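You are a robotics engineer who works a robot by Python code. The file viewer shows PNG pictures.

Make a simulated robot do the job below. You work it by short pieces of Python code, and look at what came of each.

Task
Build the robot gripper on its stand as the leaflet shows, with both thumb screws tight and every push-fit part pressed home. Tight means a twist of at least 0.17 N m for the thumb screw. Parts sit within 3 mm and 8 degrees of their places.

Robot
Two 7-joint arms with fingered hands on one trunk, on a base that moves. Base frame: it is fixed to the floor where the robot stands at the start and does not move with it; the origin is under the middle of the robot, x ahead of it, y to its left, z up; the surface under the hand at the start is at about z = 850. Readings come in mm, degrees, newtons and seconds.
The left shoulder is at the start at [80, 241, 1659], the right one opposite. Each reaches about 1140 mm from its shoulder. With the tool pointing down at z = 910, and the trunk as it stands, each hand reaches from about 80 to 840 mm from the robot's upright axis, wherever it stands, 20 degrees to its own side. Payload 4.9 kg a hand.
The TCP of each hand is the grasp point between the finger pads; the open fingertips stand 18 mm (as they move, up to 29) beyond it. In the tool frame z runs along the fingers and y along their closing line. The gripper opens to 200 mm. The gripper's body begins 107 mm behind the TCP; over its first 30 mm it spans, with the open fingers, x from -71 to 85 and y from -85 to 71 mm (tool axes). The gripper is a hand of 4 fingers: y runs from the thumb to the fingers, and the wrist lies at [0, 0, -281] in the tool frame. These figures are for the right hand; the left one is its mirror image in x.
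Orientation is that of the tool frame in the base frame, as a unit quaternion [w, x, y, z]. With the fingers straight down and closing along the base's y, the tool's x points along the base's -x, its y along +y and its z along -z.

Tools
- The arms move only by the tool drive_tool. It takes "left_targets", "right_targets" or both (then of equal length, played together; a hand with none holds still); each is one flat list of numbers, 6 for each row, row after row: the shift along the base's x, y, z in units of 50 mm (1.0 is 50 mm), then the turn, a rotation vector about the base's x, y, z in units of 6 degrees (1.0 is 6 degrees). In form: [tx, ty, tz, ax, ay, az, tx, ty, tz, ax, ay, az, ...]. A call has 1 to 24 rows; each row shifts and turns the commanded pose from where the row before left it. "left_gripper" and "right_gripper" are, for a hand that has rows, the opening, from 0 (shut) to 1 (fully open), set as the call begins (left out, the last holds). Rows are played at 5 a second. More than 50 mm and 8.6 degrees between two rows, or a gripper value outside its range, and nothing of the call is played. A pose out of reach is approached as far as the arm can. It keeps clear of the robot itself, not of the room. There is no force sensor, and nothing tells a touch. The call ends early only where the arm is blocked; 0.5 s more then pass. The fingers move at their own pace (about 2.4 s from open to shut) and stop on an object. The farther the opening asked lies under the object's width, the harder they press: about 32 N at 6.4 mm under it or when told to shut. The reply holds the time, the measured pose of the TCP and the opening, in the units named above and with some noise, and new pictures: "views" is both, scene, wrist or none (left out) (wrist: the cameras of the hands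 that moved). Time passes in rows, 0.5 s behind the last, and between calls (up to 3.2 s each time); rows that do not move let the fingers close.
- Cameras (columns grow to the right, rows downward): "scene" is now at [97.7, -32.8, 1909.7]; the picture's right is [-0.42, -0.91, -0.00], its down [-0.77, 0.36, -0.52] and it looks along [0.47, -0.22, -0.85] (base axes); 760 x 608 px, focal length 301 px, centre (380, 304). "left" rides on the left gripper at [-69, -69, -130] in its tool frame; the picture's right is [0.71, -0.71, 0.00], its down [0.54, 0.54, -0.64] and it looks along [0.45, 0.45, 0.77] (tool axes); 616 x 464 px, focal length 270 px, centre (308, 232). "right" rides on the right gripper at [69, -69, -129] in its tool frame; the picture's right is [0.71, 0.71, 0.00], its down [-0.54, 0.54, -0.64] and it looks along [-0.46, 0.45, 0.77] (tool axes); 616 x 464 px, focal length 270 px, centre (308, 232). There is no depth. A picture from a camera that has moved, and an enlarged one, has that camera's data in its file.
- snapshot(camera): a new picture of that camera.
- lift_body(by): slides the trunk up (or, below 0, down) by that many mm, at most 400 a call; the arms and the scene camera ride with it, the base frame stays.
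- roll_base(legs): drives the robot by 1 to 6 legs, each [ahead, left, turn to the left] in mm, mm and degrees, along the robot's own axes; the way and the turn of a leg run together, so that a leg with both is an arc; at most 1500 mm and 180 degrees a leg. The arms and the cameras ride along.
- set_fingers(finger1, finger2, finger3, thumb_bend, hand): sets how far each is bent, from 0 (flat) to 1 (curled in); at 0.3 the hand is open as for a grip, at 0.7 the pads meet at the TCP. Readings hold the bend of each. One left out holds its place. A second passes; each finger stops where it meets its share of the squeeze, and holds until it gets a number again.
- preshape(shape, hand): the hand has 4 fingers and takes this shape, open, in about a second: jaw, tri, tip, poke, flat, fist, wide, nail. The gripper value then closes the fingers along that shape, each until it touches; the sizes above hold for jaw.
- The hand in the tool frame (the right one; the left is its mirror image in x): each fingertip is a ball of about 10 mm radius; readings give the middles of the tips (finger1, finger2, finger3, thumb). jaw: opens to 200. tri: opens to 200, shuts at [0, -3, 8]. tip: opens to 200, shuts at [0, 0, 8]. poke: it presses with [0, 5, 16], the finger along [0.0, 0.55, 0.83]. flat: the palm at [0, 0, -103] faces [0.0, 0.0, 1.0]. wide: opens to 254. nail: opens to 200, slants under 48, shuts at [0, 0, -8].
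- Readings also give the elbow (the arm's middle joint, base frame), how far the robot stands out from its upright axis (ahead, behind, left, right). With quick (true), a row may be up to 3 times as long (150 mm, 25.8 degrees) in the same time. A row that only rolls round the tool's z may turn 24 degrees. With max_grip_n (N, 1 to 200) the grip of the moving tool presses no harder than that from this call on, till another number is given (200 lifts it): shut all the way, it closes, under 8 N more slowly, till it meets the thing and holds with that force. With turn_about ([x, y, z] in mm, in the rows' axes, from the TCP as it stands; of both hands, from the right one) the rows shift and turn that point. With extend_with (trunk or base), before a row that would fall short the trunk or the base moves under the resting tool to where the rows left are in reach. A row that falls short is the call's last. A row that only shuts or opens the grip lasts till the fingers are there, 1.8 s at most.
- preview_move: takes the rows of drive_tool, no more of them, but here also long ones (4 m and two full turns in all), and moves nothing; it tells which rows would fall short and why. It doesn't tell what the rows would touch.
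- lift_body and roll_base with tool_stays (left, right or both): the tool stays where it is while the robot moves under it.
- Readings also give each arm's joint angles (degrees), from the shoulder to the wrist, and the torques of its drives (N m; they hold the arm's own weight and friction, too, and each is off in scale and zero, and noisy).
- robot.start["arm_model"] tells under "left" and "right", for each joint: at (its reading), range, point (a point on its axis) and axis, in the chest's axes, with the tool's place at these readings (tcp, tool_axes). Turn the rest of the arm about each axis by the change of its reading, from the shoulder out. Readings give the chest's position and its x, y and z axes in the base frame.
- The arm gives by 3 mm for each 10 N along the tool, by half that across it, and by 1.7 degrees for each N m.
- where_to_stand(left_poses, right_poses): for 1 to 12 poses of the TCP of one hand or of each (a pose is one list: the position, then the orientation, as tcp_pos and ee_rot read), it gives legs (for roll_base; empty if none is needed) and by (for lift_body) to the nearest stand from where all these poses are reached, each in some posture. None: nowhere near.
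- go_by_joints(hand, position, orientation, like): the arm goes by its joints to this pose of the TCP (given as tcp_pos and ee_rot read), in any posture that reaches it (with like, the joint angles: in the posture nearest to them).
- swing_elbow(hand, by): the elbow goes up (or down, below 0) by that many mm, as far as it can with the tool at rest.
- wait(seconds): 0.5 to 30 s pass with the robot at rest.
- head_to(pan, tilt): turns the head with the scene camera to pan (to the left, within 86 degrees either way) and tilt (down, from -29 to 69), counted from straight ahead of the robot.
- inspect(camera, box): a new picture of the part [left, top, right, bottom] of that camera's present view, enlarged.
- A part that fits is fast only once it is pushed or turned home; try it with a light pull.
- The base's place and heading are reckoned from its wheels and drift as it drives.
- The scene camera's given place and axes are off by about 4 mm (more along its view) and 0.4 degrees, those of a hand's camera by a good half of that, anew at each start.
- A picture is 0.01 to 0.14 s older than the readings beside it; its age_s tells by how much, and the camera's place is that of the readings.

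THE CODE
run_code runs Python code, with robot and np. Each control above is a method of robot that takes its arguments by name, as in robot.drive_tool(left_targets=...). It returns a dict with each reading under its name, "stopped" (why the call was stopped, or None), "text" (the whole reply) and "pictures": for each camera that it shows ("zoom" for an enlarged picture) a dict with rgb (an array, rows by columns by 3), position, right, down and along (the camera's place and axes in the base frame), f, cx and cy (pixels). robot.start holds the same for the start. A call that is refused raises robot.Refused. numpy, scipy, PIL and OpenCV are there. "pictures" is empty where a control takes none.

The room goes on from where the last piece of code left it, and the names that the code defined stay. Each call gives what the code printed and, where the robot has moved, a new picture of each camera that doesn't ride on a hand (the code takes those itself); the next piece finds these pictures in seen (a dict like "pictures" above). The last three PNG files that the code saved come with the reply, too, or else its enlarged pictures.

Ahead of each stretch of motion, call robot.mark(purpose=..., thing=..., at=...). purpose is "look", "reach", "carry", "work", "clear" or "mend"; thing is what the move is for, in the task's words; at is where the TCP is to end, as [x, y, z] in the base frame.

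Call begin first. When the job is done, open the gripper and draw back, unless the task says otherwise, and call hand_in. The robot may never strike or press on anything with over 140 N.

Request:
begin()

```text
The code runs in /workdir/runs/start0.
time_s: 0.0
left_tcp_pos: [586.7, 26.8, 1086.3]
left_ee_rot: [-0.001, 0.0, 1.0, 0.001]
left_finger_gap: 199.8
left_shape: jaw
left_bend: [0.3, 0.3, 0.3, 0.3]
left_fingertips: [[-109.3, -0.1, 7.8], [0.1, 110.1, 8.5], [110.0, -0.7, 8.1], [0.2, -110.3, 7.5]]
left_joint angles: [-24.2, 14.7, 1.6, 99.7, -0.4, -114.3, 112.4]
left_joint torques: [-0.26, 23.04, 0.23, 9.88, -0.09, 0.09, 0.25]
left_elbow: [220.8, 177.4, 1239.9]
right_tcp_pos: [414.6, -416.7, 1181.3]
right_ee_rot: [-0.001, 0.0, 1.0, 0.001]
right_finger_gap: 199.9
right_shape: jaw
right_bend: [0.3, 0.3, 0.3, 0.3]
right_fingertips: [[108.9, 0.4, 7.8], [0.4, 108.8, 7.6], [-109.0, -0.5, 8.5], [0.6, -110.1, 8.2]]
right_joint angles: [-74.2, -40.8, 79.3, 132.7, 45.1, -115.0, -68.7]
right_joint torques: [0.12, -13.58, 10.02, 8.01, -0.22, -0.2, -0.01]
right_elbow: [41.1, -527.3, 1314.3]
trunk travel left (down, up): [-676.0, 164.0]
robot x, y, heading: [0.8, 0.7, 0.2]
stands out: [708.0, 300.0, 341.0, 618.0]
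chest position: [5.0, -4.2, 1659.2]
chest axes: [[1.0, 0.0, -0.0027], [0.0, 1.0, 0.0019], [0.0027, -0.0019, 1.0]]
head pan, tilt: [-25.1, 58.4]
at 0 s; pictures: scene
```

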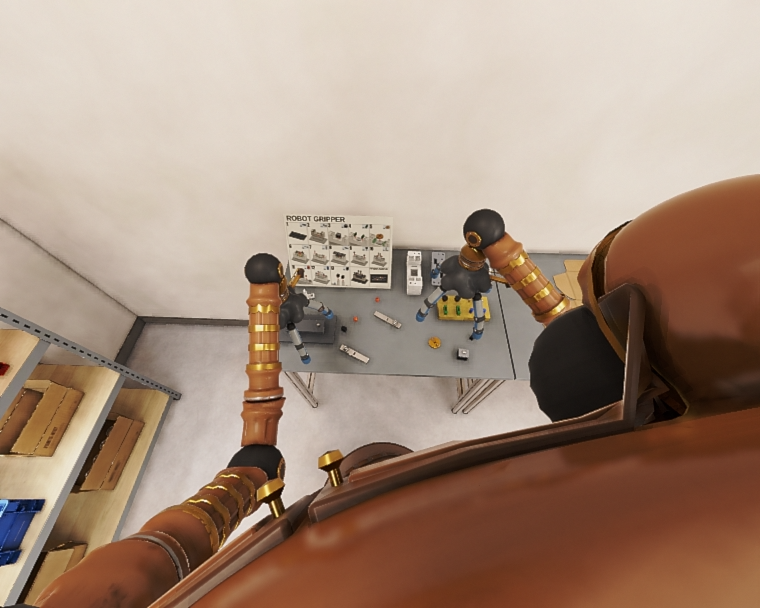

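```python
from PIL import Image
import json
print(robot.start.keys())
print(robot.start['arm_model'])
def save(p,name):
    Image.fromarray(p['rgb']).save(name)
r=robot.inspect(camera='scene',box=[280,205,400,301])
print(r['text'])
z=r['pictures']['zoom']; save(z,'leaf.png'); print({k:v for k,v in z.items() if k!='rgb'}, z['rgb'].shape)
r=robot.inspect(camera='scene',box=[270,240,400,380]); save(r['pictures']['zoom'],'a.png')
r=robot.inspect(camera='scene',box=[380,240,520,380]); save(r['pictures']['zoom'],'b.png')
```

```text
dict_keys(['stopped', 'text', 'time_s', 'left_tcp_pos', 'left_ee_rot', 'left_finger_gap', 'left_shape', 'left_bend', 'left_fingertips', 'left_joint angles', 'left_joint torques', 'left_elbow', 'right_tcp_pos', 'right_ee_rot', 'right_finger_gap', 'right_shape', 'right_bend', 'right_fingertips', 'right_joint angles', 'right_joint torques', 'right_elbow', 'trunk travel left (down, up)', 'robot x, y, heading', 'stands out', 'chest position', 'chest axes', 'head pan, tilt', 'pictures', 'arm_model'])
{'left': {'at': [-24.17, 14.69, 1.63, 99.74, -0.44, -114.31, 112.41], 'range': [[-107.0, 107.0], [-66.0, 124.0], [-147.0, 147.0], [2.0, 147.0], [-164.0, 164.0], [-115.0, 115.0], [-172.0, 172.0]], 'point': [[75.2, 244.3, 110.2], [75.5, 244.1, -0.1], [106.9, 229.9, -129.8], [217.1, 181.5, -421.7], [343.9, 128.9, -404.3], [579.9, 31.7, -287.4], [580.2, 31.5, -357.4]], 'axis': [[-0.0027, 0.0019, 1.0], [-0.4095, -0.9123, 0.0006], [-0.2339, 0.1056, 0.9665], [-0.3842, -0.9232, 0.0079], [-0.8406, 0.3463, -0.4164], [-0.3813, -0.9245, 0.0009], [-0.0045, 0.0028, 1.0]], 'slides': [False, False, False, False, False, False, False], 'tcp': [581.2, 30.9, -568.2], 'tool_axes': [[-1.0, 0.0, -0.0045], [0.0, 1.0, -0.0028], [0.0045, -0.0028, -1.0]]}, 'right': {'at': [-74.18, -40.82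, 79.28, 132.71, 45.08, -115.01, -68.71], 'range': [[-107.0, 107.0], [-66.0, 124.0], [-147.0, 147.0], [2.0, 147.0], [-164.0, 164.0], [-115.0, 115.0], [-172.0, 172.0]], 'point': [[75.2, -237.6, 111.1], [75.5, -237.8, 0.8], [51.9, -322.4, -100.6], [37.4, -525.2, -342.2], [171.0, -504.5, -312.3], [407.5, -411.9, -192.9], [407.8, -412.1, -262.8]], 'axis': [[0.0027, -0.0019, -1.0], [0.9621, -0.2727, 0.0031], [-0.1762, -0.6304, -0.756], [-0.0255, -0.7649, 0.6437], [0.8426, 0.3301, 0.4256], [0.3629, -0.9318, 0.0042], [0.0045, -0.0028, -1.0]], 'slides': [False, False, False, False, False, False, False], 'tcp': [408.8, -412.6, -473.6], 'tool_axes': [[-1.0, 0.0002, -0.0045], [0.0003, 1.0, -0.0028], [0.0045, -0.0028, -1.0]]}}
6.33 times; it has an f, cx and cy of its own
{'position': array([  97.7,  -32.8, 1909.7]), 'right': array([-4.235e-01, -9.059e-01, -6.000e-04]), 'down': array([-0.7731,  0.3618, -0.521 ]), 'along': array([ 0.4721, -0.2202, -0.8536]), 'f': 1905.1, 'cx': 633.3, 'cy': 627.0, 'age_s': 0.043} (608, 760, 3)
at 0 s; pictures: leaf.png, a.png, b.png
```

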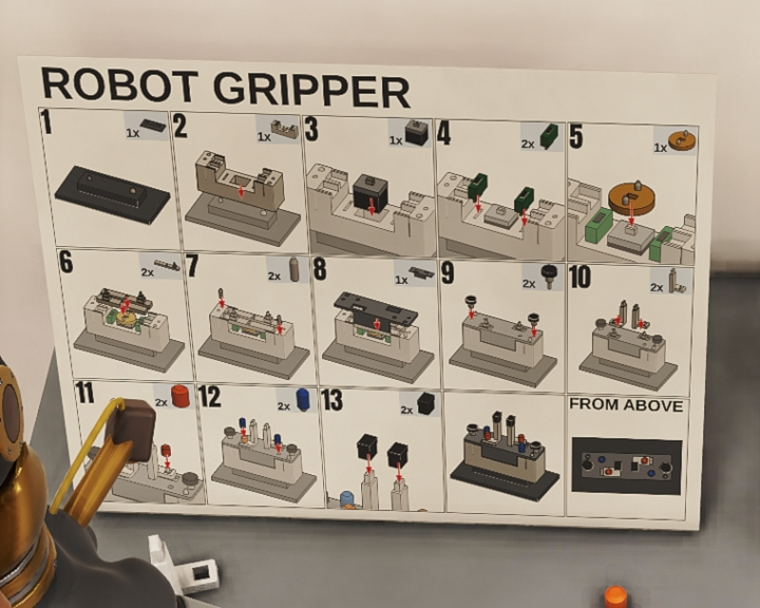

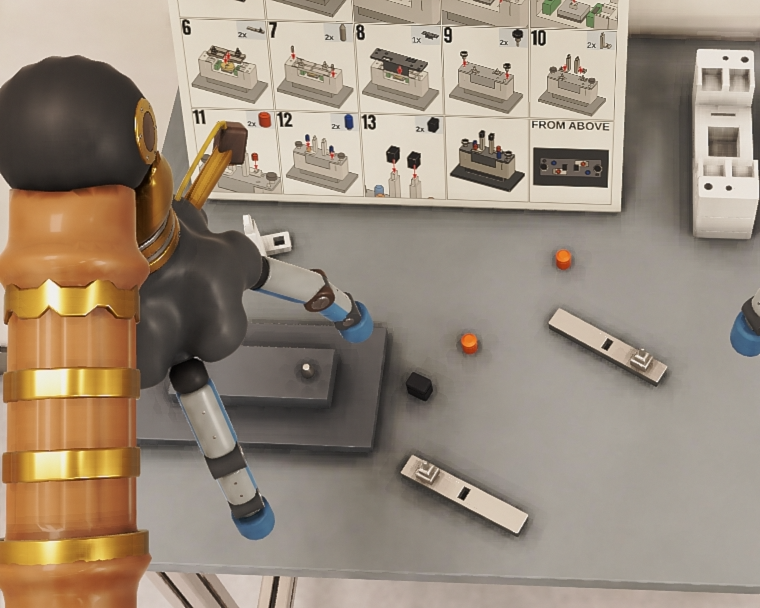

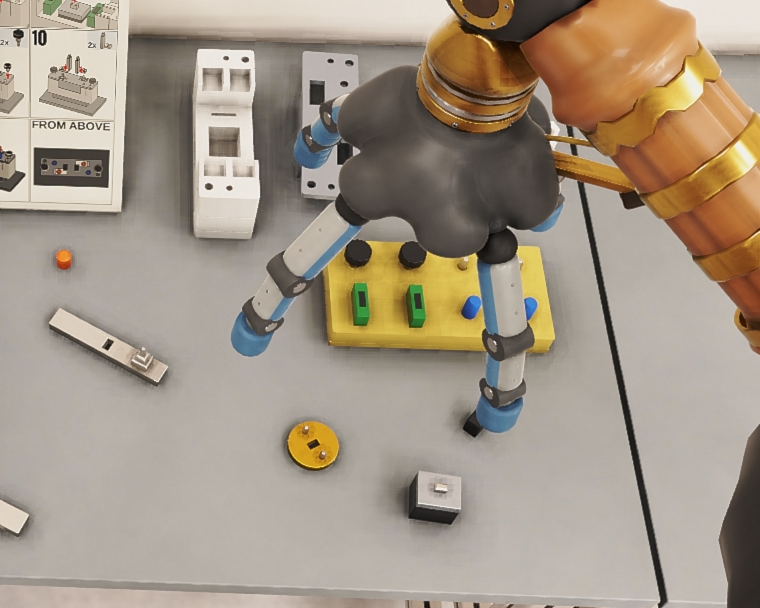

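```python
rl=robot.snapshot(camera='left'); save(rl['pictures']['left'],'l.png')
rr=robot.snapshot(camera='right'); save(rr['pictures']['right'],'r.png')
for k,p in (('l',rl['pictures']['left']),('r',rr['pictures']['right'])):
    print({k:v for k,v in p.items() if k!='rgb'})
```

```text
{'position': array([ 655.8,  -42.3, 1216.9]), 'right': array([-7.068e-01, -7.074e-01, -3.000e-04]), 'down': array([-0.5415,  0.5408,  0.6438]), 'along': array([-0.4553,  0.4551, -0.7652]), 'f': 270.4, 'cx': 308.0, 'cy': 232.0, 'age_s': 0.048}
{'position': array([ 346.4, -487.1, 1308.7]), 'right': array([-0.7069,  0.7073,  0.0023]), 'down': array([0.5431, 0.5408, 0.6423]), 'along': array([ 0.453 ,  0.4553, -0.7665]), 'f': 270.4, 'cx': 308.0, 'cy': 232.0, 'age_s': 0.038}
at 0 s; pictures: l.png, r.png
```

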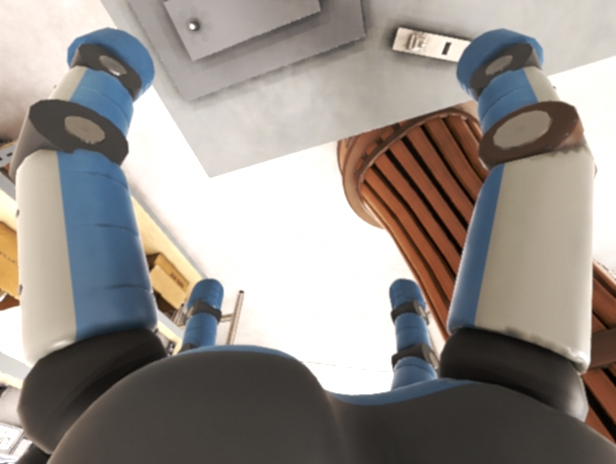

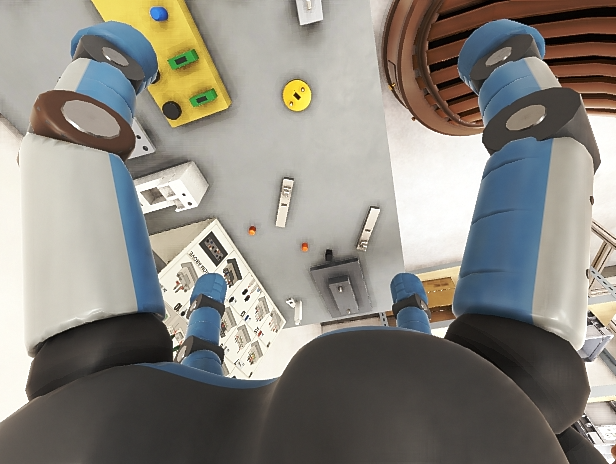

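```python
r=robot.inspect(camera='scene',box=[283,218,343,266]); save(r['pictures']['zoom'],'a.png'); print(r['text'])
r=robot.inspect(camera='scene',box=[333,218,393,266]); save(r['pictures']['zoom'],'b.png')
r=robot.inspect(camera='scene',box=[333,243,393,291]); save(r['pictures']['zoom'],'c.png')
```

```text
12.67 times; it has an f, cx and cy of its own
at 0 s; pictures: a.png, b.png, c.png
```

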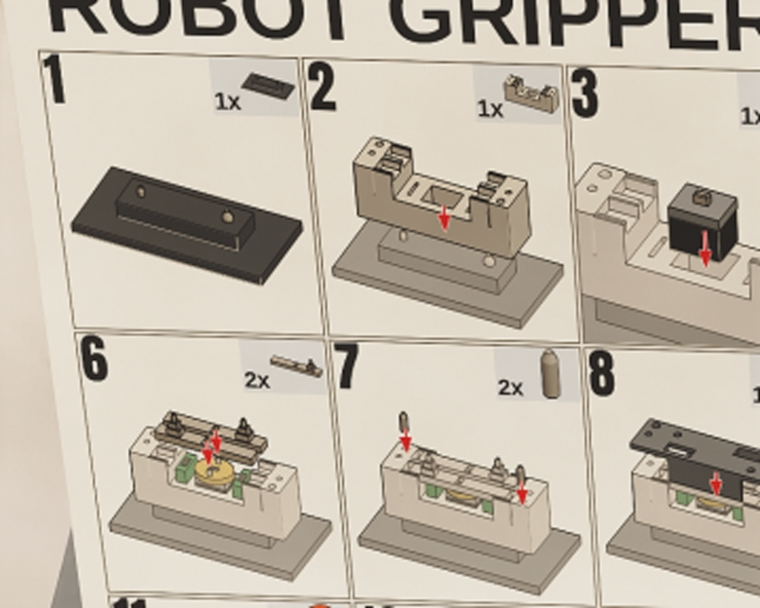

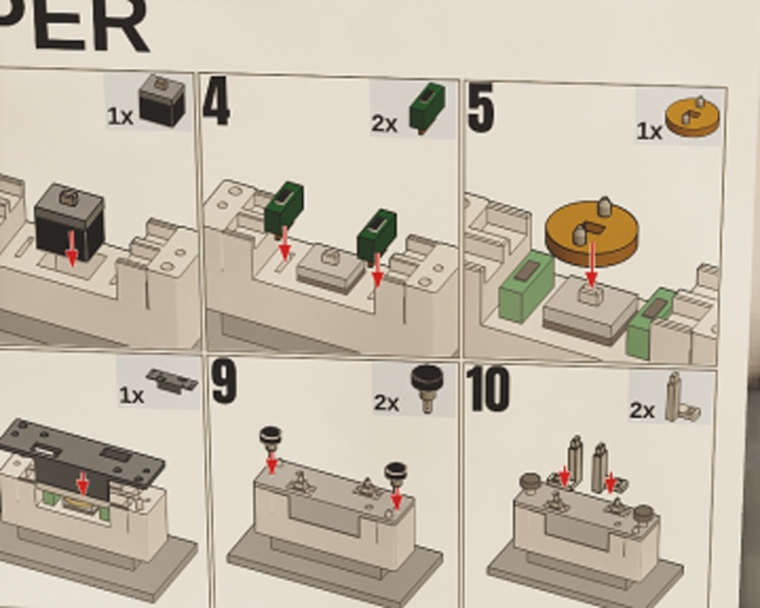

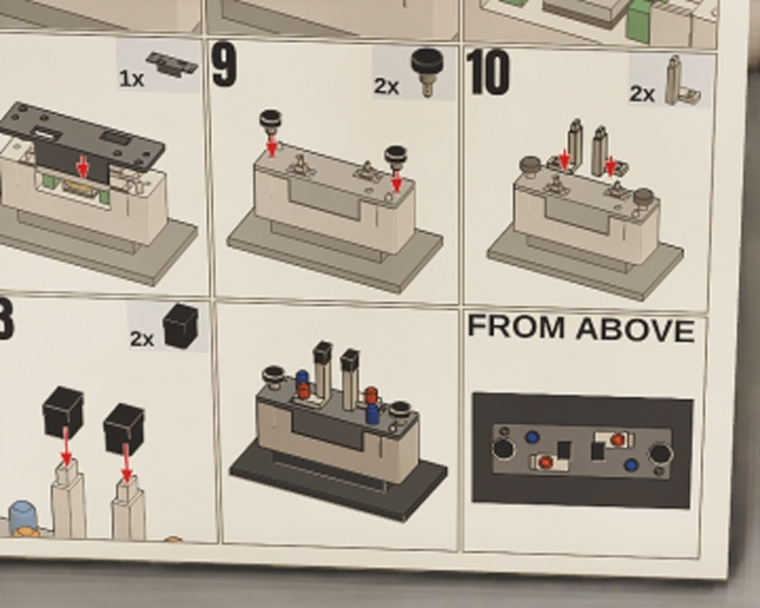

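```python
import time, cv2, pickle
from scipy.spatial.transform import Rotation as Rot
from PIL import ImageDraw
def ray(p,u,v):
    d=np.array(p['along'])+np.array(p['right'])*(u-p['cx'])/p['f']+np.array(p['down'])*(v-p['cy'])/p['f']
    return np.array(p['position'],float),d/np.linalg.norm(d)
def onz(p,u,v,z):
    o,d=ray(p,u,v); return o+d*(z-o[2])/d[2]
def proj(p,X):
    X=np.asarray(X,float)-np.array(p['position'])
    w=X@np.array(p['along'])
    return np.stack([p['cx']+p['f']*(X@np.array(p['right']))/w, p['cy']+p['f']*(X@np.array(p['down']))/w],-1)
def tri(obs):
    A=np.zeros((3,3));b=np.zeros(3)
    for p,u,v in obs:
        o,d=ray(p,u,v); M=np.eye(3)-np.outer(d,d); A+=M;b+=M@o
    X=np.linalg.solve(A,b)
    res=[np.linalg.norm(np.cross(X-ray(p,u,v)[0],ray(p,u,v)[1])) for p,u,v in obs]
    return X,np.round(res,2)
S0=robot.start['pictures']['scene']
for n,(u,v) in dict(tl=(286,371),tr=(514,379),bl=(393,250),br=(497,252),stand1=(335,315),stand2=(334,344),pin=(322,325),body=(414,295),disc=(434,343),motor=(462,356),tray=(440,321),tray2=(490,321),leaf1=(290,285),leaf2=(390,289)).items():
    print(n,onz(S0,u,v,850).round(0))
r=robot.inspect(camera='scene',box=[283,243,343,291]); save(r['pictures']['zoom'],'a.png')
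r=robot.inspect(camera='scene',box=[366,267,394,289]); save(r['pictures']['zoom'],'b.png')
r=robot.inspect(camera='scene',box=[400,245,465,297]); save(r['pictures']['zoom'],'c.png')
```

```text
tl [570. 124. 850.]
tr [ 195. -608.  850.]
bl [ 924. -485.  850.]
br [ 710. -914.  850.]
stand1 [ 714. -120.  850.]
stand2 [596. -71. 850.]
pin [693. -57. 850.]
body [ 663. -454.  850.]
disc [ 438. -419.  850.]
motor [ 348. -487.  850.]
tray [ 510. -489.  850.]
tray2 [ 426. -670.  850.]
leaf1 [934.   3. 850.]
leaf2 [ 734. -376.  850.]
at 0 s; pictures: a.png, b.png, c.png
```

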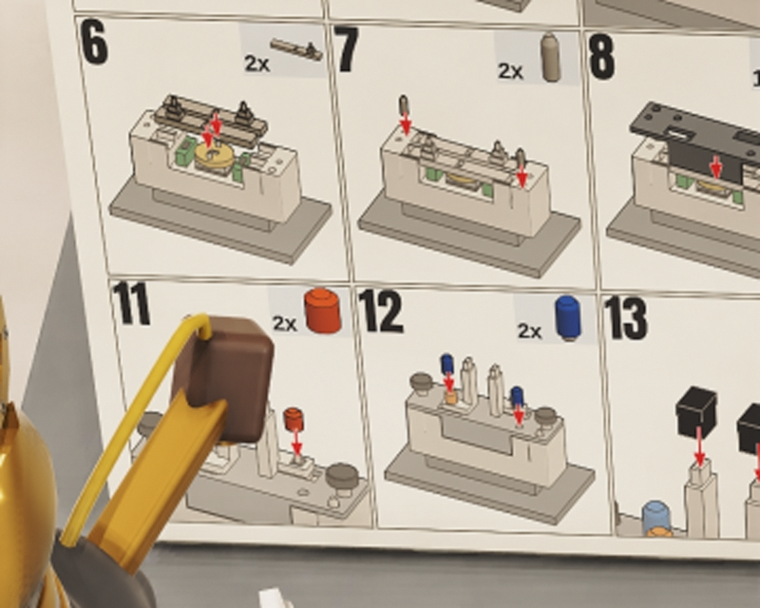

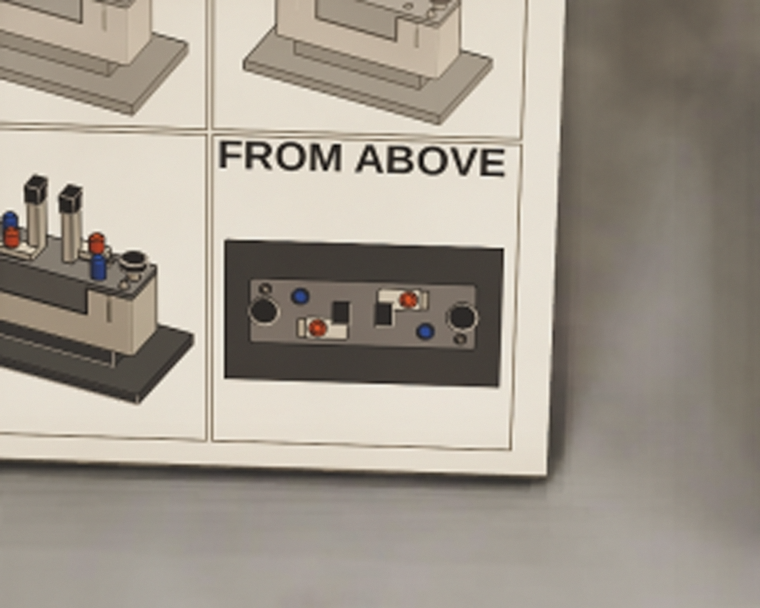

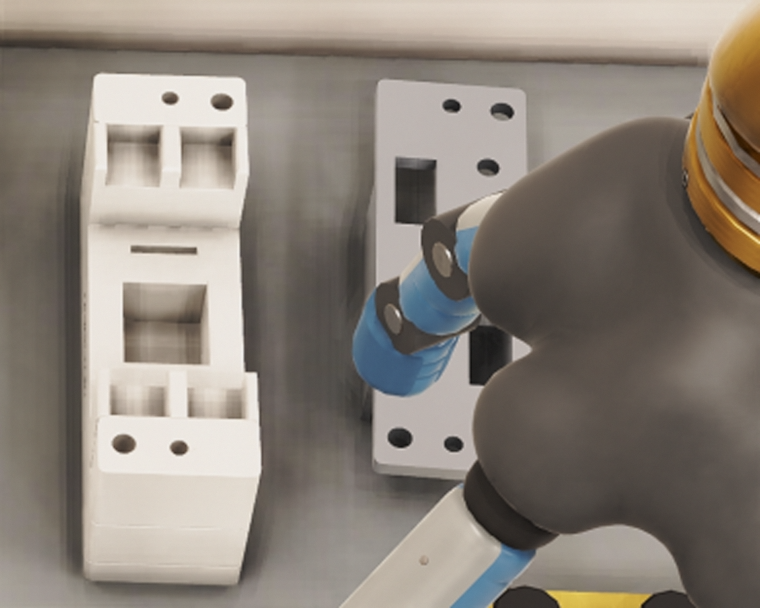

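```python
PICS={}
def keep(name,r,cam):
    p=dict(r['pictures']['zoom'] if 'zoom' in r['pictures'] else r['pictures'][cam]); p['cam']=cam
    for k in ('position','right','down','along'): p[k]=np.array(p[k],float)
    p['read']={k:v for k,v in r.items() if k not in('pictures','text')}
    PICS[name]=p; return p
def zoom(name,cam,box,show=True):
    p=keep(name,robot.inspect(camera=cam,box=[int(round(b)) for b in box]),cam)
    if show: save(p,name+'.png')
    return p
def snap(name,cam,show=True):
    p=keep(name,robot.snapshot(camera=cam),cam)
    if show: save(p,name+'.png')
    return p
p=zoom('r0a','right',[130,0,350,165]); print(p['read'].keys(), p['rgb'].shape)
p=zoom('r0b','right',[130,130,350,295])
p=zoom('r0c','right',[240,200,400,330])
```

```text
dict_keys(['stopped', '2.80 times; it has an f, cx and cy of its own']) (464, 616, 3)
at 0 s; pictures: r0a.png, r0b.png, r0c.png
```

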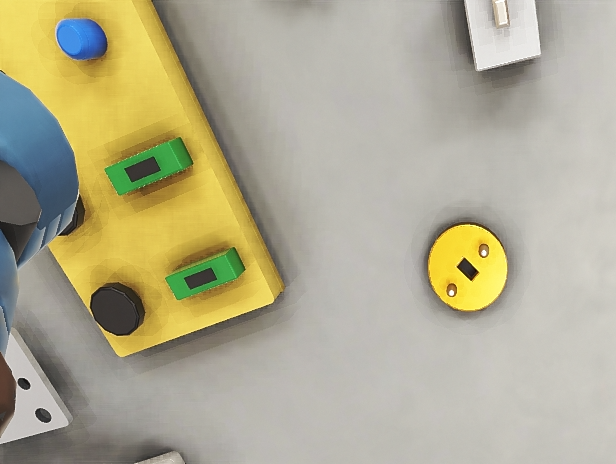

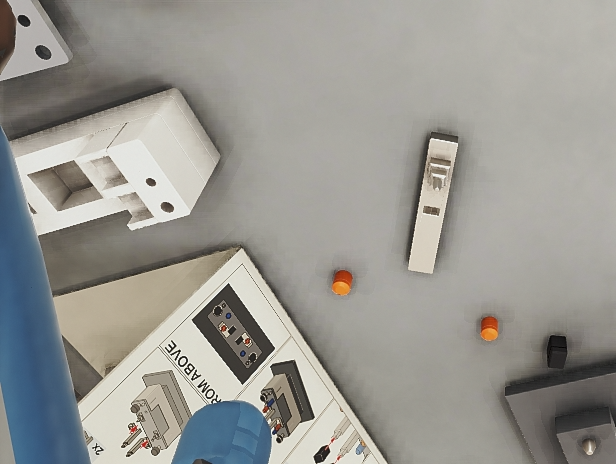

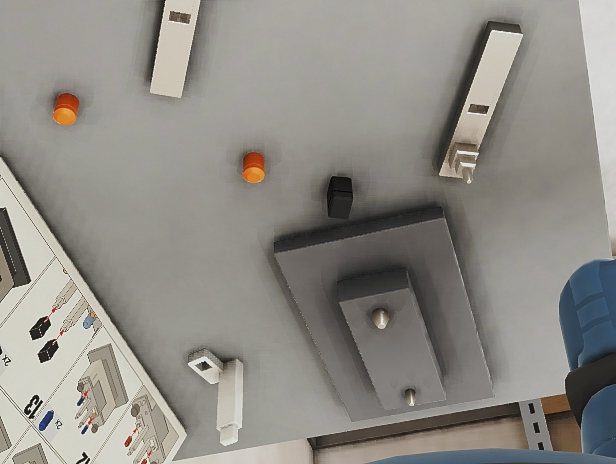

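```python
t=time.time()
P=[];A=[]
for i in range(8):
    r=robot.snapshot(camera='right'); p=r['pictures']['right']; P.append(p['position']);A.append(p['along'])
print(time.time()-t, r.keys(), r['text'])
print(np.array(P)); print(np.array(A))
r=robot.preview_move(right_targets=[0,0,0,0,0,0]); print(r['text'])
print([m for m in dir(robot) if not m.startswith('_')])
import os; print(os.cpu_count()); print(cv2.__version__)
```

```text
6.321540832519531 dict_keys(['stopped', 'text', 'taken', 'pictures']) taken
[[ 346.4 -487.1 1308.7]
 [ 346.4 -487.1 1308.7]
 [ 346.4 -487.1 1308.7]
 [ 346.4 -487.1 1308.7]
 [ 346.4 -487.1 1308.7]
 [ 346.4 -487.1 1308.7]
 [ 346.4 -487.1 1308.7]
 [ 346.4 -487.1 1308.7]]
[[ 0.453   0.4553 -0.7665]
 [ 0.453   0.4553 -0.7665]
 [ 0.453   0.4553 -0.7665]
 [ 0.453   0.4553 -0.7665]
 [ 0.453   0.4553 -0.7665]
 [ 0.453   0.4553 -0.7665]
 [ 0.453   0.4553 -0.7665]
 [ 0.453   0.4553 -0.7665]]
every row is in reach
right fingertips at the last pose, as now bent (base frame): [[305.0, -416.0, 1174.0], [414.0, -307.0, 1174.0], [523.0, -416.0, 1174.0], [414.0, -526.0, 1174.0]]
['Refused', 'start']
2
4.12.0
at 0 s; pictures: scene
```

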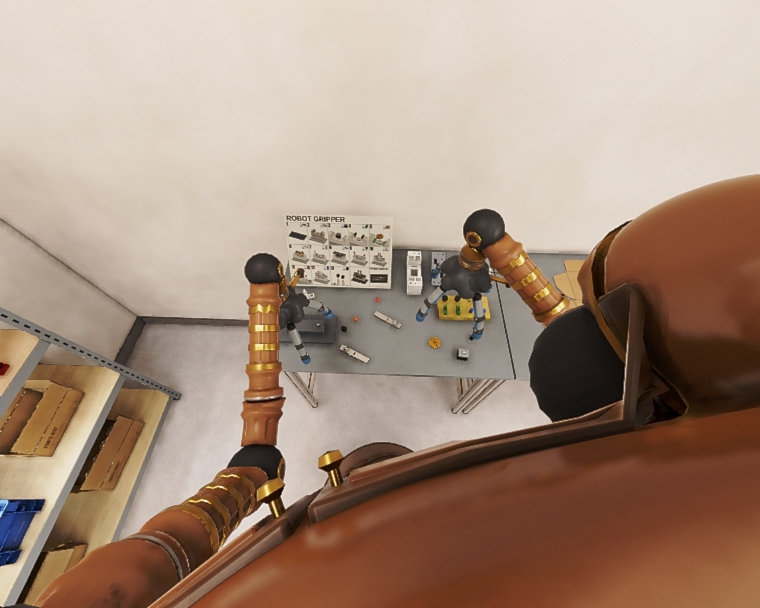

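```python
TH=np.radians(-27.0)
EV=np.array([np.cos(TH),np.sin(TH),0.]); EU=np.array([np.sin(TH),-np.cos(TH),0.]); EZ=np.array([0,0,1.])
def B(u,v,z): return EU*u+EV*v+EZ*z
def T(X): X=np.asarray(X,float); return np.stack([X@EU,X@EV,X[...,2]],-1)
def ortho(p,uc,vc,z,w,h,s,grid=10,name=None,lab=None):
    W,H=int(w*s),int(h*s)
    uu,vv=np.meshgrid(uc+(np.arange(W)+.5-W/2)/s, vc-(np.arange(H)+.5-H/2)/s)
    X=uu[...,None]*EU+vv[...,None]*EV+z*EZ
    q=proj(p,X).astype(np.float32)-0.5
    im=cv2.remap(p['rgb'],q[...,0],q[...,1],cv2.INTER_CUBIC)
    if grid:
        im=im.copy(); lab=lab or grid
        for u in np.arange(np.ceil((uc-w/2)/grid)*grid,uc+w/2,grid):
            x=int(round((u-uc)*s+W/2-.5)); cv2.line(im,(x,0),(x,8),(255,0,0),1); cv2.line(im,(x,H-8),(x,H),(255,0,0),1)
            if abs(u/lab-round(u/lab))<1e-6: cv2.putText(im,'%g'%u,(x-14,20),0,0.38,(255,0,0),1,cv2.LINE_AA)
            for v in np.arange(np.ceil((vc-h/2)/grid)*grid,vc+h/2,grid):
                y=int(round(-(v-vc)*s+H/2-.5)); im[max(y-1,0):y+1,max(x-1,0):x+1]=(255,0,0)
        for v in np.arange(np.ceil((vc-h/2)/grid)*grid,vc+h/2,grid):
            y=int(round(-(v-vc)*s+H/2-.5)); cv2.line(im,(0,y),(8,y),(255,0,0),1)
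            if abs(v/lab-round(v/lab))<1e-6: cv2.putText(im,'%g'%v,(10,y+4),0,0.38,(255,0,0),1,cv2.LINE_AA)
    if name: Image.fromarray(im).save(name+'.png')
    return im
p=zoom('s0','scene',[255,195,525,411],show=False)
ortho(p,0,750,850,1100,700,1.0,grid=50,name='o1',lab=100)
p=snap('r0','right',show=False)
ortho(p,0,750,850,1100,700,1.0,grid=50,name='o2',lab=100);
```

```text
at 0 s; pictures: o1.png, o2.png
```

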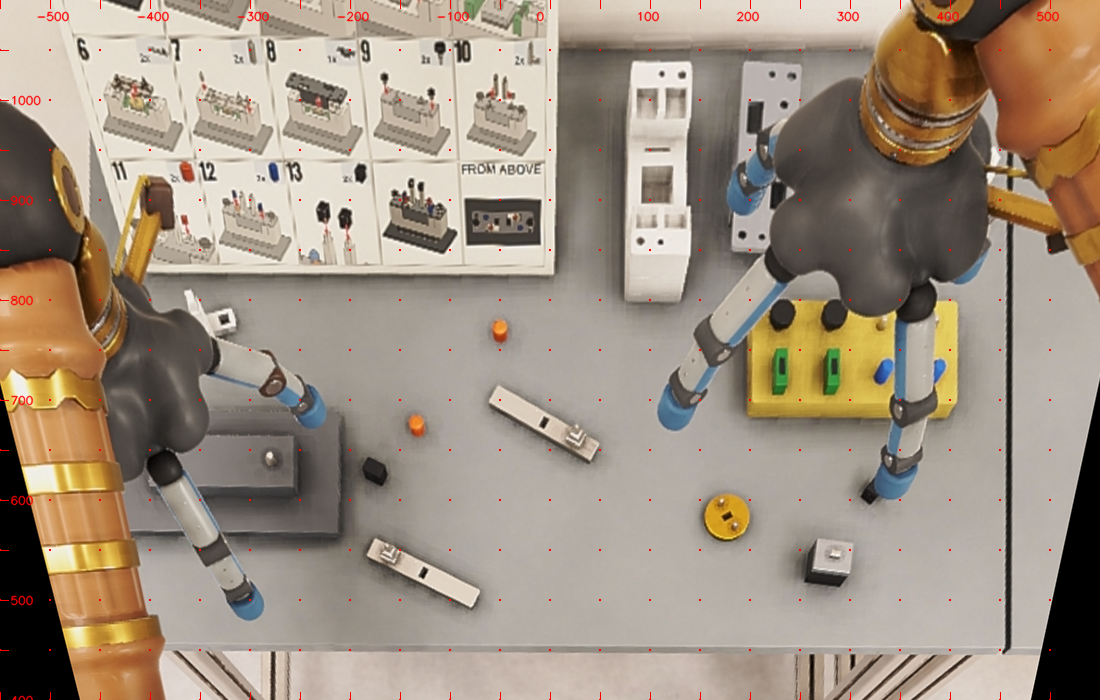

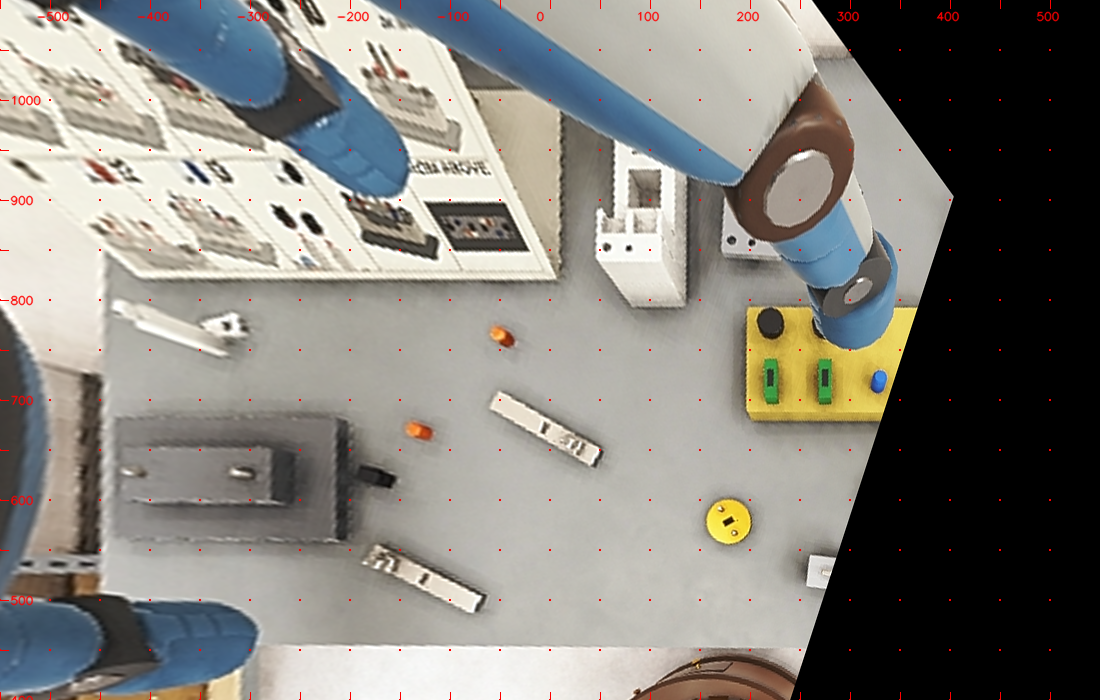

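```python
def zoomat(name,cam,X,size,show=True,base=None):
    # zoom on table-frame point X (u,v,z) with a field about `size` mm wide
    b=base if base is not None else robot.snapshot(camera=cam)['pictures'][cam]
    Xb=B(*X); c=proj(b,Xb); w=(Xb-np.array(b['position']))@np.array(b['along'])
    H,W=b['rgb'].shape[:2]
    bw=max(size*b['f']/w,16); bh=bw*H/W
    l=min(max(c[0]-bw/2,0),W-bw); t=min(max(c[1]-bh/2,0),H-bh)
    return zoom(name,cam,[l,t,l+bw,t+bh],show)
p=zoomat('s_body','scene',(104,883,890),260,base=S0)
p=zoom('r_body','right',[128,152,218,220])
p=zoom('r_stand','right',[295,250,395,325])
```

```text
at 0 s; pictures: s_body.png, r_body.png, r_stand.png
```

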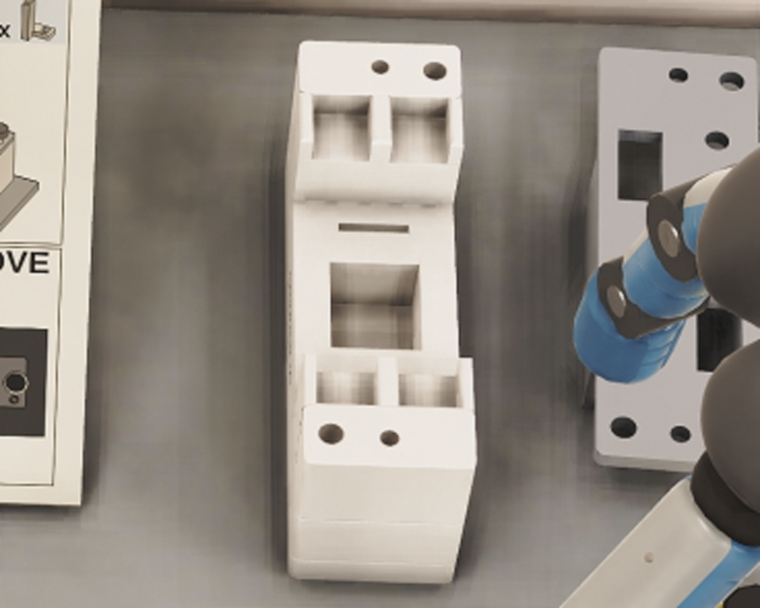

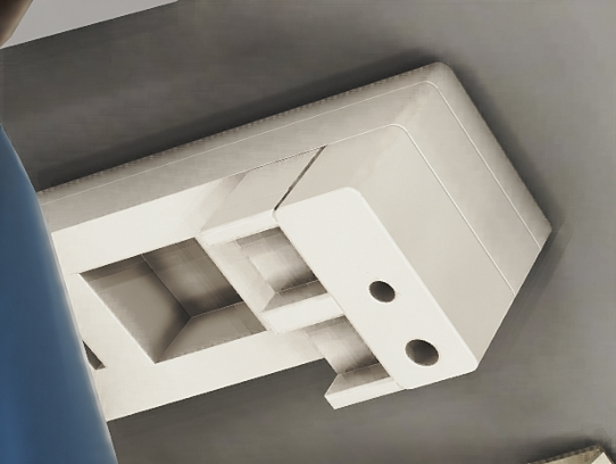

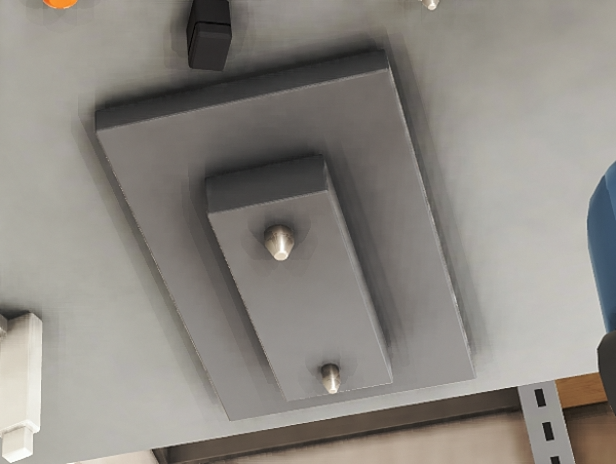

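```python
p=zoom('l_stand','left',[140,0,380,180])
p=zoomat('s_stand','scene',(-290,640,870),260,base=S0)
p=zoom('leaf2','scene',[286,221,330,250])
```

```text
at 0 s; pictures: l_stand.png, s_stand.png, leaf2.png
```

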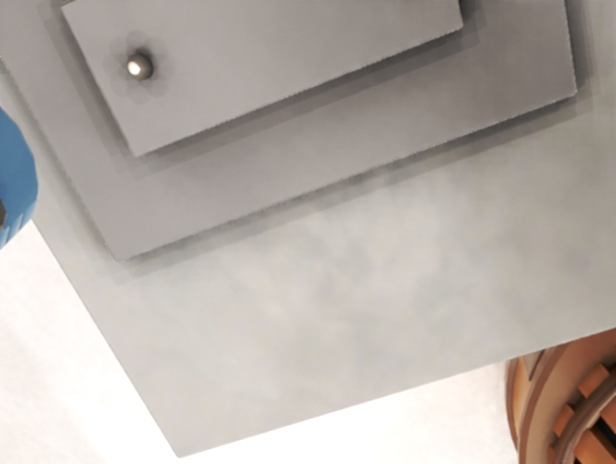

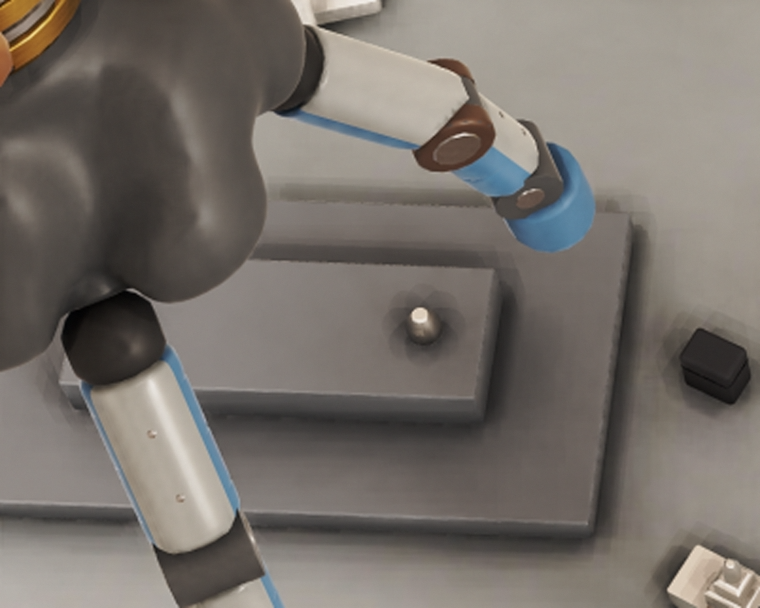

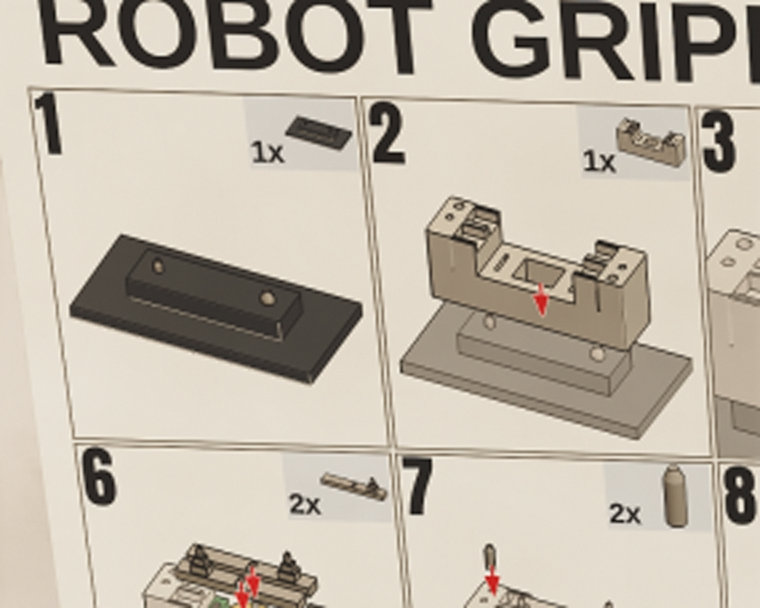

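```python
def tt(*obs):
    X,res=tri([(PICS[n],u,v) for n,u,v in obs]); return T(X).round(1),res
def tz(n,u,v,z): return T(onz(PICS[n],u,v,z)).round(1)
print('body small hole',tt(('s_body',389,438),('r_body',382,292)))
print('body big hole',tt(('s_body',331,433),('r_body',421,352)))
print('body bottom +u',tt(('s_body',455,583),('r_body',443,61)))
print('body bottom -u',tt(('s_body',290,578),('r_body',552,228)))
print('pocket far -u',tt(('s_body',330,263),('r_body',156,363)))
print('pocket far +u',tt(('s_body',419,265),('r_body',78,273)))
print('pin R tip',tt(('s_stand',419,315),('r_stand',281,256)))
print('pin L tip',tt(('l_stand',134,68),('r_stand',332,391)))
print('riser FR',tt(('s_stand',476,398),('r_stand',329,190),('l_stand',464,28)))
print('riser BR',tt(('s_stand',497,268),('r_stand',208,213)))
print('riser FL',tt(('r_stand',392,383),('l_stand',136,156)))
print('riser BL',tt(('r_stand',288,401),('l_stand',62,7)))
print('plate FR',tt(('s_stand',595,524),('r_stand',390,68),('l_stand',577,95)))
print('plate FL',tt(('r_stand',474,378),('l_stand',117,261)))
for z in (915,920):
    print([tz('s_body',*q,z) for q in [(389,438),(331,433),(380,67),(435,71),(303,463),(476,468),(300,42),(461,45)]])
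def Rtool(psi):
    a=np.radians(psi); y=np.cos(a)*EU+np.sin(a)*EV; z=-EZ; return np.stack([np.cross(y,z),y,z],1)
def quat(R): q=Rot.from_matrix(R).as_quat(); return [q[3],q[0],q[1],q[2]]
def Rq(q): return Rot.from_quat([q[1],q[2],q[3],q[0]]).as_matrix()
poses=[(104,883,890,180),(-315,622,920,270),(-315,622,1060,90),(-390,622,960,180),(280,535,880,180),(177,580,868,150),(215,890,890,180),(420,880,890,180),(-335,765,890,110),(-125,525,868,240),(380,760,890,180),(280,535,1000,180)]
r=robot.where_to_stand(right_poses=[list(B(u,v,z))+quat(Rtool(ps)) for u,v,z,ps in poses]); print(r['text'])
```

```text
body small hole (array([103.5, 813.6, 908.2]), array([2.19, 2.19]))
body big hole (array([ 84.5, 814.9, 908.1]), array([2.29, 2.29]))
body bottom +u (array([132.5, 801.1, 842. ]), array([2.12, 2.12]))
body bottom -u (array([ 76.6, 802.9, 838.7]), array([2.53, 2.53]))
pocket far -u (array([ 88.7, 912.3, 874. ]), array([2.08, 2.08]))
pocket far +u (array([119.8, 913.4, 873.1]), array([1.89, 1.89]))
pin R tip (array([-269.8,  622.8,  887.9]), array([2.56, 2.56]))
pin L tip (array([-373.3,  622.6,  884.1]), array([0.34, 0.34]))
riser FR (array([-249.1,  596.5,  877.5]), array([3.46, 2.59, 1.49]))
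riser BR (array([-248.4,  647.2,  876.5]), array([2.93, 2.93]))
riser FL (array([-393.4,  597.6,  872.5]), array([0.09, 0.09]))
riser BL (array([-392.8,  646.9,  872.4]), array([1.09, 1.09]))
plate FR (array([-208.5,  560.8,  857.9]), array([3.51, 2.33, 2.3 ]))
plate FL (array([-435.7,  562.5,  850.4]), array([0.48, 0.48]))
[array([102.8, 811.4, 915. ]), array([ 83.9, 812.8, 915. ]), array([103.9, 969.4, 915. ]), array([123. , 968.2, 915. ]), array([ 74.6, 800.5, 915. ]), array([130.6, 800.4, 915. ]), array([ 76.3, 979.9, 915. ]), array([132.5, 980.4, 915. ])]
[array([102.2, 807.8, 920. ]), array([ 83.4, 809.2, 920. ]), array([103.3, 965. , 920. ]), array([122.3, 963.9, 920. ]), array([ 74.2, 797. , 920. ]), array([129.9, 796.9, 920. ]), array([ 75.8, 975.5, 920. ]), array([131.7, 976. , 920. ])]
legs: [[150.0, 0.0, 0.0], [0.0, 0.0, 15.0]]
by: -200.0
at 0 s; pictures: scene
```

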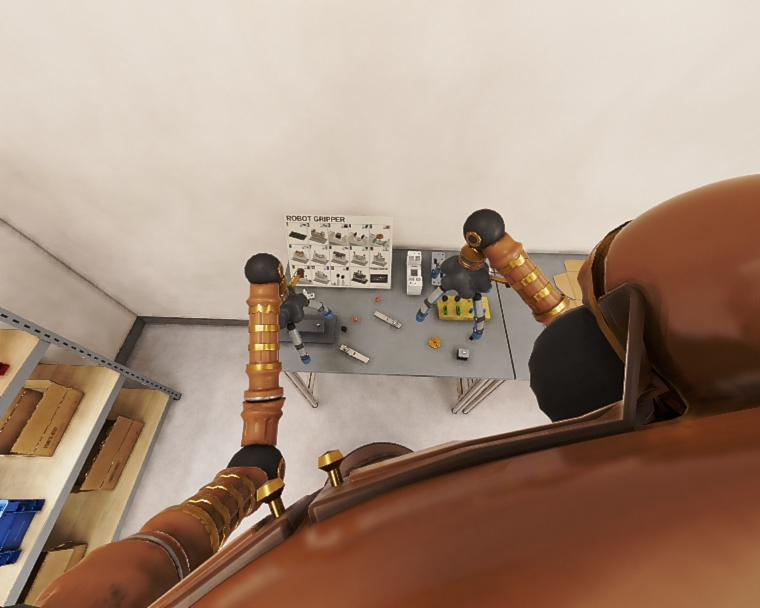

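```python
from scipy.optimize import least_squares
AM=robot.start['arm_model']
def fk(hand,q,chest=None):
    m=AM[hand]; R=np.eye(3); t=np.zeros(3); pts=[]
    for i in range(7):
        a=np.array(m['axis'][i]); a=a/np.linalg.norm(a); p=np.array(m['point'][i])
        pts.append(R@p+t)
        Ri=Rot.from_rotvec(a*np.radians(q[i]-m['at'][i])).as_matrix()
        t=R@(p-Ri@p)+t; R=R@Ri
    c=np.array([5,-4.2,1659.2]) if chest is None else np.array(chest)
    Rc=np.array(robot.start['chest axes']).T
    return Rc@(R@np.array(m['tcp'])+t)+c, Rc@R@np.array(m['tool_axes']).T, np.array(pts)@Rc.T+c
def ik(hand,X,R,dz=0,q0=None,marg=3):
    m=AM[hand]; rg=np.array(m['range']); q0=np.array(m['at'] if q0 is None else q0,float)
    q0=np.clip(q0,rg[:,0]+marg+.1,rg[:,1]-marg-.1)
    def f(q):
        p,Rr,_=fk(hand,q,[5,-4.2,1659.2+dz])
        return np.r_[p-X,Rot.from_matrix(Rr@R.T).as_rotvec()*300,(q-q0)*0.003]
    s=least_squares(f,q0,bounds=(rg[:,0]+marg,rg[:,1]-marg))
    return s.x,np.linalg.norm(s.fun[:6])
for dz in (-100,-150,-200,-250):
    print('dz',dz)
    for u,v,z,ps in poses:
        q,e=ik('right',B(u,v,z),Rtool(ps),dz,q0=[-20,0,20,80,10,-100,-68+207-ps])
        print((u,v,z,ps),q.round(0),round(e,1))
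```

```text
dz -100
(104, 883, 890, 180) [ 16.  36.  11.  54.  -6. -89. -87.] 0.0
(-315, 622, 920, 270) [ -26.   28.    8.   70.   -4.  -98. -134.] 0.0
(-315, 622, 1060, 90) [ -46.   37.   39.   84.  -24. -112.   31.] 0.0
(-390, 622, 960, 180) [-28.  38.   6.  60.  -4. -97. -40.] 0.0
(280, 535, 880, 180) [ -19.  -19.   48.  113.   14. -100.  -88.] 0.0
(177, 580, 868, 150) [ -15.   -9.   37.  108.    6. -101.  -53.] 0.0
(215, 890, 890, 180) [ 24.  37.  11.  52.  -7. -88. -96.] 0.0
(420, 880, 890, 180) [  42.   43.   10.   41.   -7.  -83. -112.] 0.0
(-335, 765, 890, 110) [-15.  58.   9.  11.  -8. -69.  20.] 4.1
(-125, 525, 868, 240) [ -27.    1.   13.  100.   -0. -101. -109.] 0.0
(380, 760, 890, 180) [  30.   22.   23.   77.   -8.  -97. -116.] 0.0
(280, 535, 1000, 180) [ -44.  -29.   67.  127.   29. -112.  -72.] 0.0
dz -150
(104, 883, 890, 180) [ 15.  35.  11.  61.  -6. -96. -88.] 0.0
(-315, 622, 920, 270) [ -26.   29.    7.   76.   -4. -104. -134.] 0.0
(-315, 622, 1060, 90) [  12.   46.  -55.   87.   39. -112.   76.] 0.0
(-390, 622, 960, 180) [ -28.   38.    6.   66.   -4. -104.  -40.] 0.0
(280, 535, 880, 180) [ -18.  -17.   50.  119.   14. -108.  -89.] 0.0
(177, 580, 868, 150) [ -14.   -8.   37.  114.    5. -108.  -54.] 0.0
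(215, 890, 890, 180) [ 24.  36.  12.  60.  -7. -96. -97.] 0.0
(420, 880, 890, 180) [  41.   41.   11.   51.   -7.  -92. -112.] 0.0
(-335, 765, 890, 110) [-16.  51.   6.  33.  -5. -84.  20.] 0.0
(-125, 525, 868, 240) [ -27.    2.   13.  106.   -0. -108. -109.] 0.0
(380, 760, 890, 180) [  30.   23.   22.   83.   -8. -104. -116.] 0.0
(280, 535, 1000, 180) [ -55.  -39.   74.  131.   41. -112.  -60.] 0.0
dz -200
(104, 883, 890, 180) [  15.   36.   10.   67.   -6. -103.  -88.] 0.0
(-315, 622, 920, 270) [ -26.   30.    7.   80.   -4. -111. -134.] 0.0
(-315, 622, 1060, 90) [ -58.   54.   61.   89.  -50. -112.   14.] 0.0
(-390, 622, 960, 180) [ -28.   40.    5.   70.   -4. -110.  -40.] 0.0
(280, 535, 880, 180) [ -36.  -23.   63.  125.   23. -112.  -79.] 0.0
(177, 580, 868, 150) [ -56.  -18.   70.  120.   19. -112.  -38.] 0.0
(215, 890, 890, 180) [  24.   37.   11.   66.   -7. -102.  -97.] 0.0
(420, 880, 890, 180) [  41.   41.   10.   58.   -7.  -99. -113.] 0.0
(-335, 765, 890, 110) [-17.  49.   6.  44.  -4. -92.  20.] 0.0
(-125, 525, 868, 240) [ -88.   16.   85.  111.  -17. -112. -126.] 0.0
(380, 760, 890, 180) [  31.   24.   20.   88.   -9. -110. -116.] 0.0
(280, 535, 1000, 180) [ -61.  -47.   79.  135.   51. -112.  -51.] 0.0
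dz -250
(104, 883, 890, 180) [  15.   37.   10.   72.   -6. -109.  -88.] 0.0
(-315, 622, 920, 270) [   6.   39.  -43.   84.   28. -112. -112.] 0.0
(-315, 622, 1060, 90) [ -60.   61.   65.   90.  -58. -112.    9.] 0.0
(-390, 622, 960, 180) [  -6.   46.  -33.   73.   25. -112.  -22.] 0.0
(280, 535, 880, 180) [ -51.  -35.   71.  129.   36. -112.  -64.] 0.0
(177, 580, 868, 150) [ -71.  -32.   77.  124.   34. -112.  -22.] 0.0
(215, 890, 890, 180) [  24.   38.   10.   71.   -6. -108.  -97.] 0.0
(420, 880, 890, 180) [  41.   42.   10.   63.   -7. -105. -113.] 0.0
(-335, 765, 890, 110) [-17.  49.   6.  50.  -4. -99.  19.] 0.0
(-125, 525, 868, 240) [ -84.   31.   90.  116.  -34. -112. -143.] 0.0
(380, 760, 890, 180) [  11.   33.   51.   92.  -28. -112. -131.] 0.0
(280, 535, 1000, 180) [ -66.  -54.   84.  138.   61. -112.  -44.] 0.0
at 0 s; pictures: none, as the robot has not moved
```

```python
LIB = r'''
LAST={}; LOG=[]
def note_read(r):
    if 'right_tcp_pos' in r or 'left_tcp_pos' in r:
        LAST.update({k:v for k,v in r.items() if k not in ('pictures',)})
        LOG.append({k:v for k,v in r.items() if k not in ('pictures','text')})
    return r
def meas(h='right',r=None):
    r=r or LAST; return np.array(r[h+'_tcp_pos'],float),Rq(r[h+'_ee_rot'])
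def psi_of(R): y=R[:,1]; return np.degrees(np.arctan2(y@EV,y@EU))%360
def tilt_of(R): z=R[:,2]; return np.degrees([z@EU,z@EV])
def status(h='right'):
    p,R=meas(h); cp,cR=CMD[h]
    print(h,'t=%.1f'%LAST['time_s'],'T',T(p).round(1),'psi %.2f'%psi_of(R),'tilt',tilt_of(R).round(2),'| cmd',T(cp).round(1),'psi %.2f'%psi_of(cR),'err',(T(p)-T(cp)).round(1),'gap',LAST.get(h+'_finger_gap'),'stop',LAST.get('stopped'))
    print('   tips',LAST.get(h+'_fingertips'),'q',LAST.get(h+'_joint angles'),'tau',LAST.get(h+'_joint torques'))
def curve(pts,rad=40,n=60):
    pts=[np.array(p,float) for p in pts]; out=[pts[0]]
    for i in range(1,len(pts)-1):
        a,b,c=pts[i-1],pts[i],pts[i+1]
        la,lc=np.linalg.norm(b-a),np.linalg.norm(c-b)
        ri=rad[i-1] if np.ndim(rad) else rad
        ra=min(ri,la*(1 if i==1 else .5)); rc=min(ri*1.5,lc*(1 if i==len(pts)-2 else .5))
        p0=b+(a-b)/max(la,1e-9)*ra; p2=b+(c-b)/max(lc,1e-9)*rc
        for t in np.linspace(0,1,n): out.append((1-t)**2*p0+2*t*(1-t)*b+t*t*p2)
    out.append(pts[-1]); out=np.array(out)
    s=np.r_[0,np.cumsum(np.linalg.norm(np.diff(out,axis=0),axis=1))]
    return out,s
def prof(n,e=0.25):
    t=np.linspace(0,1,1001); v=np.minimum(1,np.minimum(t,1-t)/e+0.12); s=np.r_[0,np.cumsum((v[1:]+v[:-1])/2)]; s/=s[-1]
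    return np.interp(np.arange(1,n+1)/n,t,s)
def plan(h,way,rv=None,rad=40,vmax=44,n=None,rwin=(0,1),e=0.25,start=None):
    """way: base-frame points; rv: total rotation vector (deg, base) done over fraction rwin of the rows"""
    p0,R0=start or CMD[h]; c,s=curve([p0]+list(way),rad); rv=np.zeros(3) if rv is None else np.array(rv,float)
    for m in ([n] if n else range(1,80)):
        f=prof(m,e); P=np.stack([np.interp(f*s[-1],s,c[:,k]) for k in range(3)],1)
        tt_=np.clip((np.arange(1,m+1)/m-rwin[0])/(rwin[1]-rwin[0]),0,1); g=np.interp(tt_,np.linspace(0,1,201),np.r_[0,prof(200,0.15)])
        if np.linalg.norm(np.diff(np.vstack([p0,P]),axis=0),axis=1).max()<=vmax and np.diff(np.r_[0,g]).max()*np.linalg.norm(rv)<=8.4: break
    return [(P[i],Rot.from_rotvec(np.radians(rv)*g[i]).as_matrix()@R0) for i in range(m)]
def rows_of(h,path,start=None):
    p,R=start or CMD[h]; rows=[]
    for q,Q in path:
        rows+=list((q-p)/50)+list(np.degrees(Rot.from_matrix(Q@R.T).as_rotvec())/6); p,R=q,Q
    return [float(x) for x in rows]
def play(right=None,left=None,rg=None,lg=None,**kw):
    n=max(len(right or []),len(left or []))
    if right: right=right+[right[-1]]*(n-len(right))
    if left: left=left+[left[-1]]*(n-len(left))
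    for i in range(0,n,24):
        a=dict(kw)
        if right:
            a['right_targets']=rows_of('right',right[i:i+24])
            if rg is not None and i==0: a['right_gripper']=float(np.clip(rg,0,1))
        if left:
            a['left_targets']=rows_of('left',left[i:i+24])
            if lg is not None and i==0: a['left_gripper']=float(np.clip(lg,0,1))
        r=note_read(robot.drive_tool(**a))
        if right: CMD['right']=right[i:i+24][-1]
        if left: CMD['left']=left[i:i+24][-1]
        if r['stopped']: print('STOPPED',r['text']); break
    return r
def mark(purpose,thing,at): robot.mark(purpose=purpose,thing=thing,at=[float(round(x,1)) for x in B(*at)])
'''
open('lib.py','w').write(LIB); exec(LIB)
note_read(robot.start)
CMD={h:meas(h) for h in ('left','right')}
p=zoom('s_leaf','scene',[280,205,400,301],show=False)
p=zoom('r_leaf','right',[150,200,300,313])
p=zoom('s_wall','scene',[380,215,520,327])
print('shelf', tz('s0',0,0,0), T(onz(S0,180,397,0)).round(0), T(onz(S0,138,320,0)).round(0),'wall foot',T(onz(S0,240,324,0)).round(0))
```

```text
shelf [-1290.6  2445.7    -0. ] [-1284.   543.     0.] [-1794.  1073.     0.] wall foot [-1050.  1066.     0.]
at 0 s; pictures: r_leaf.png, s_wall.png
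```

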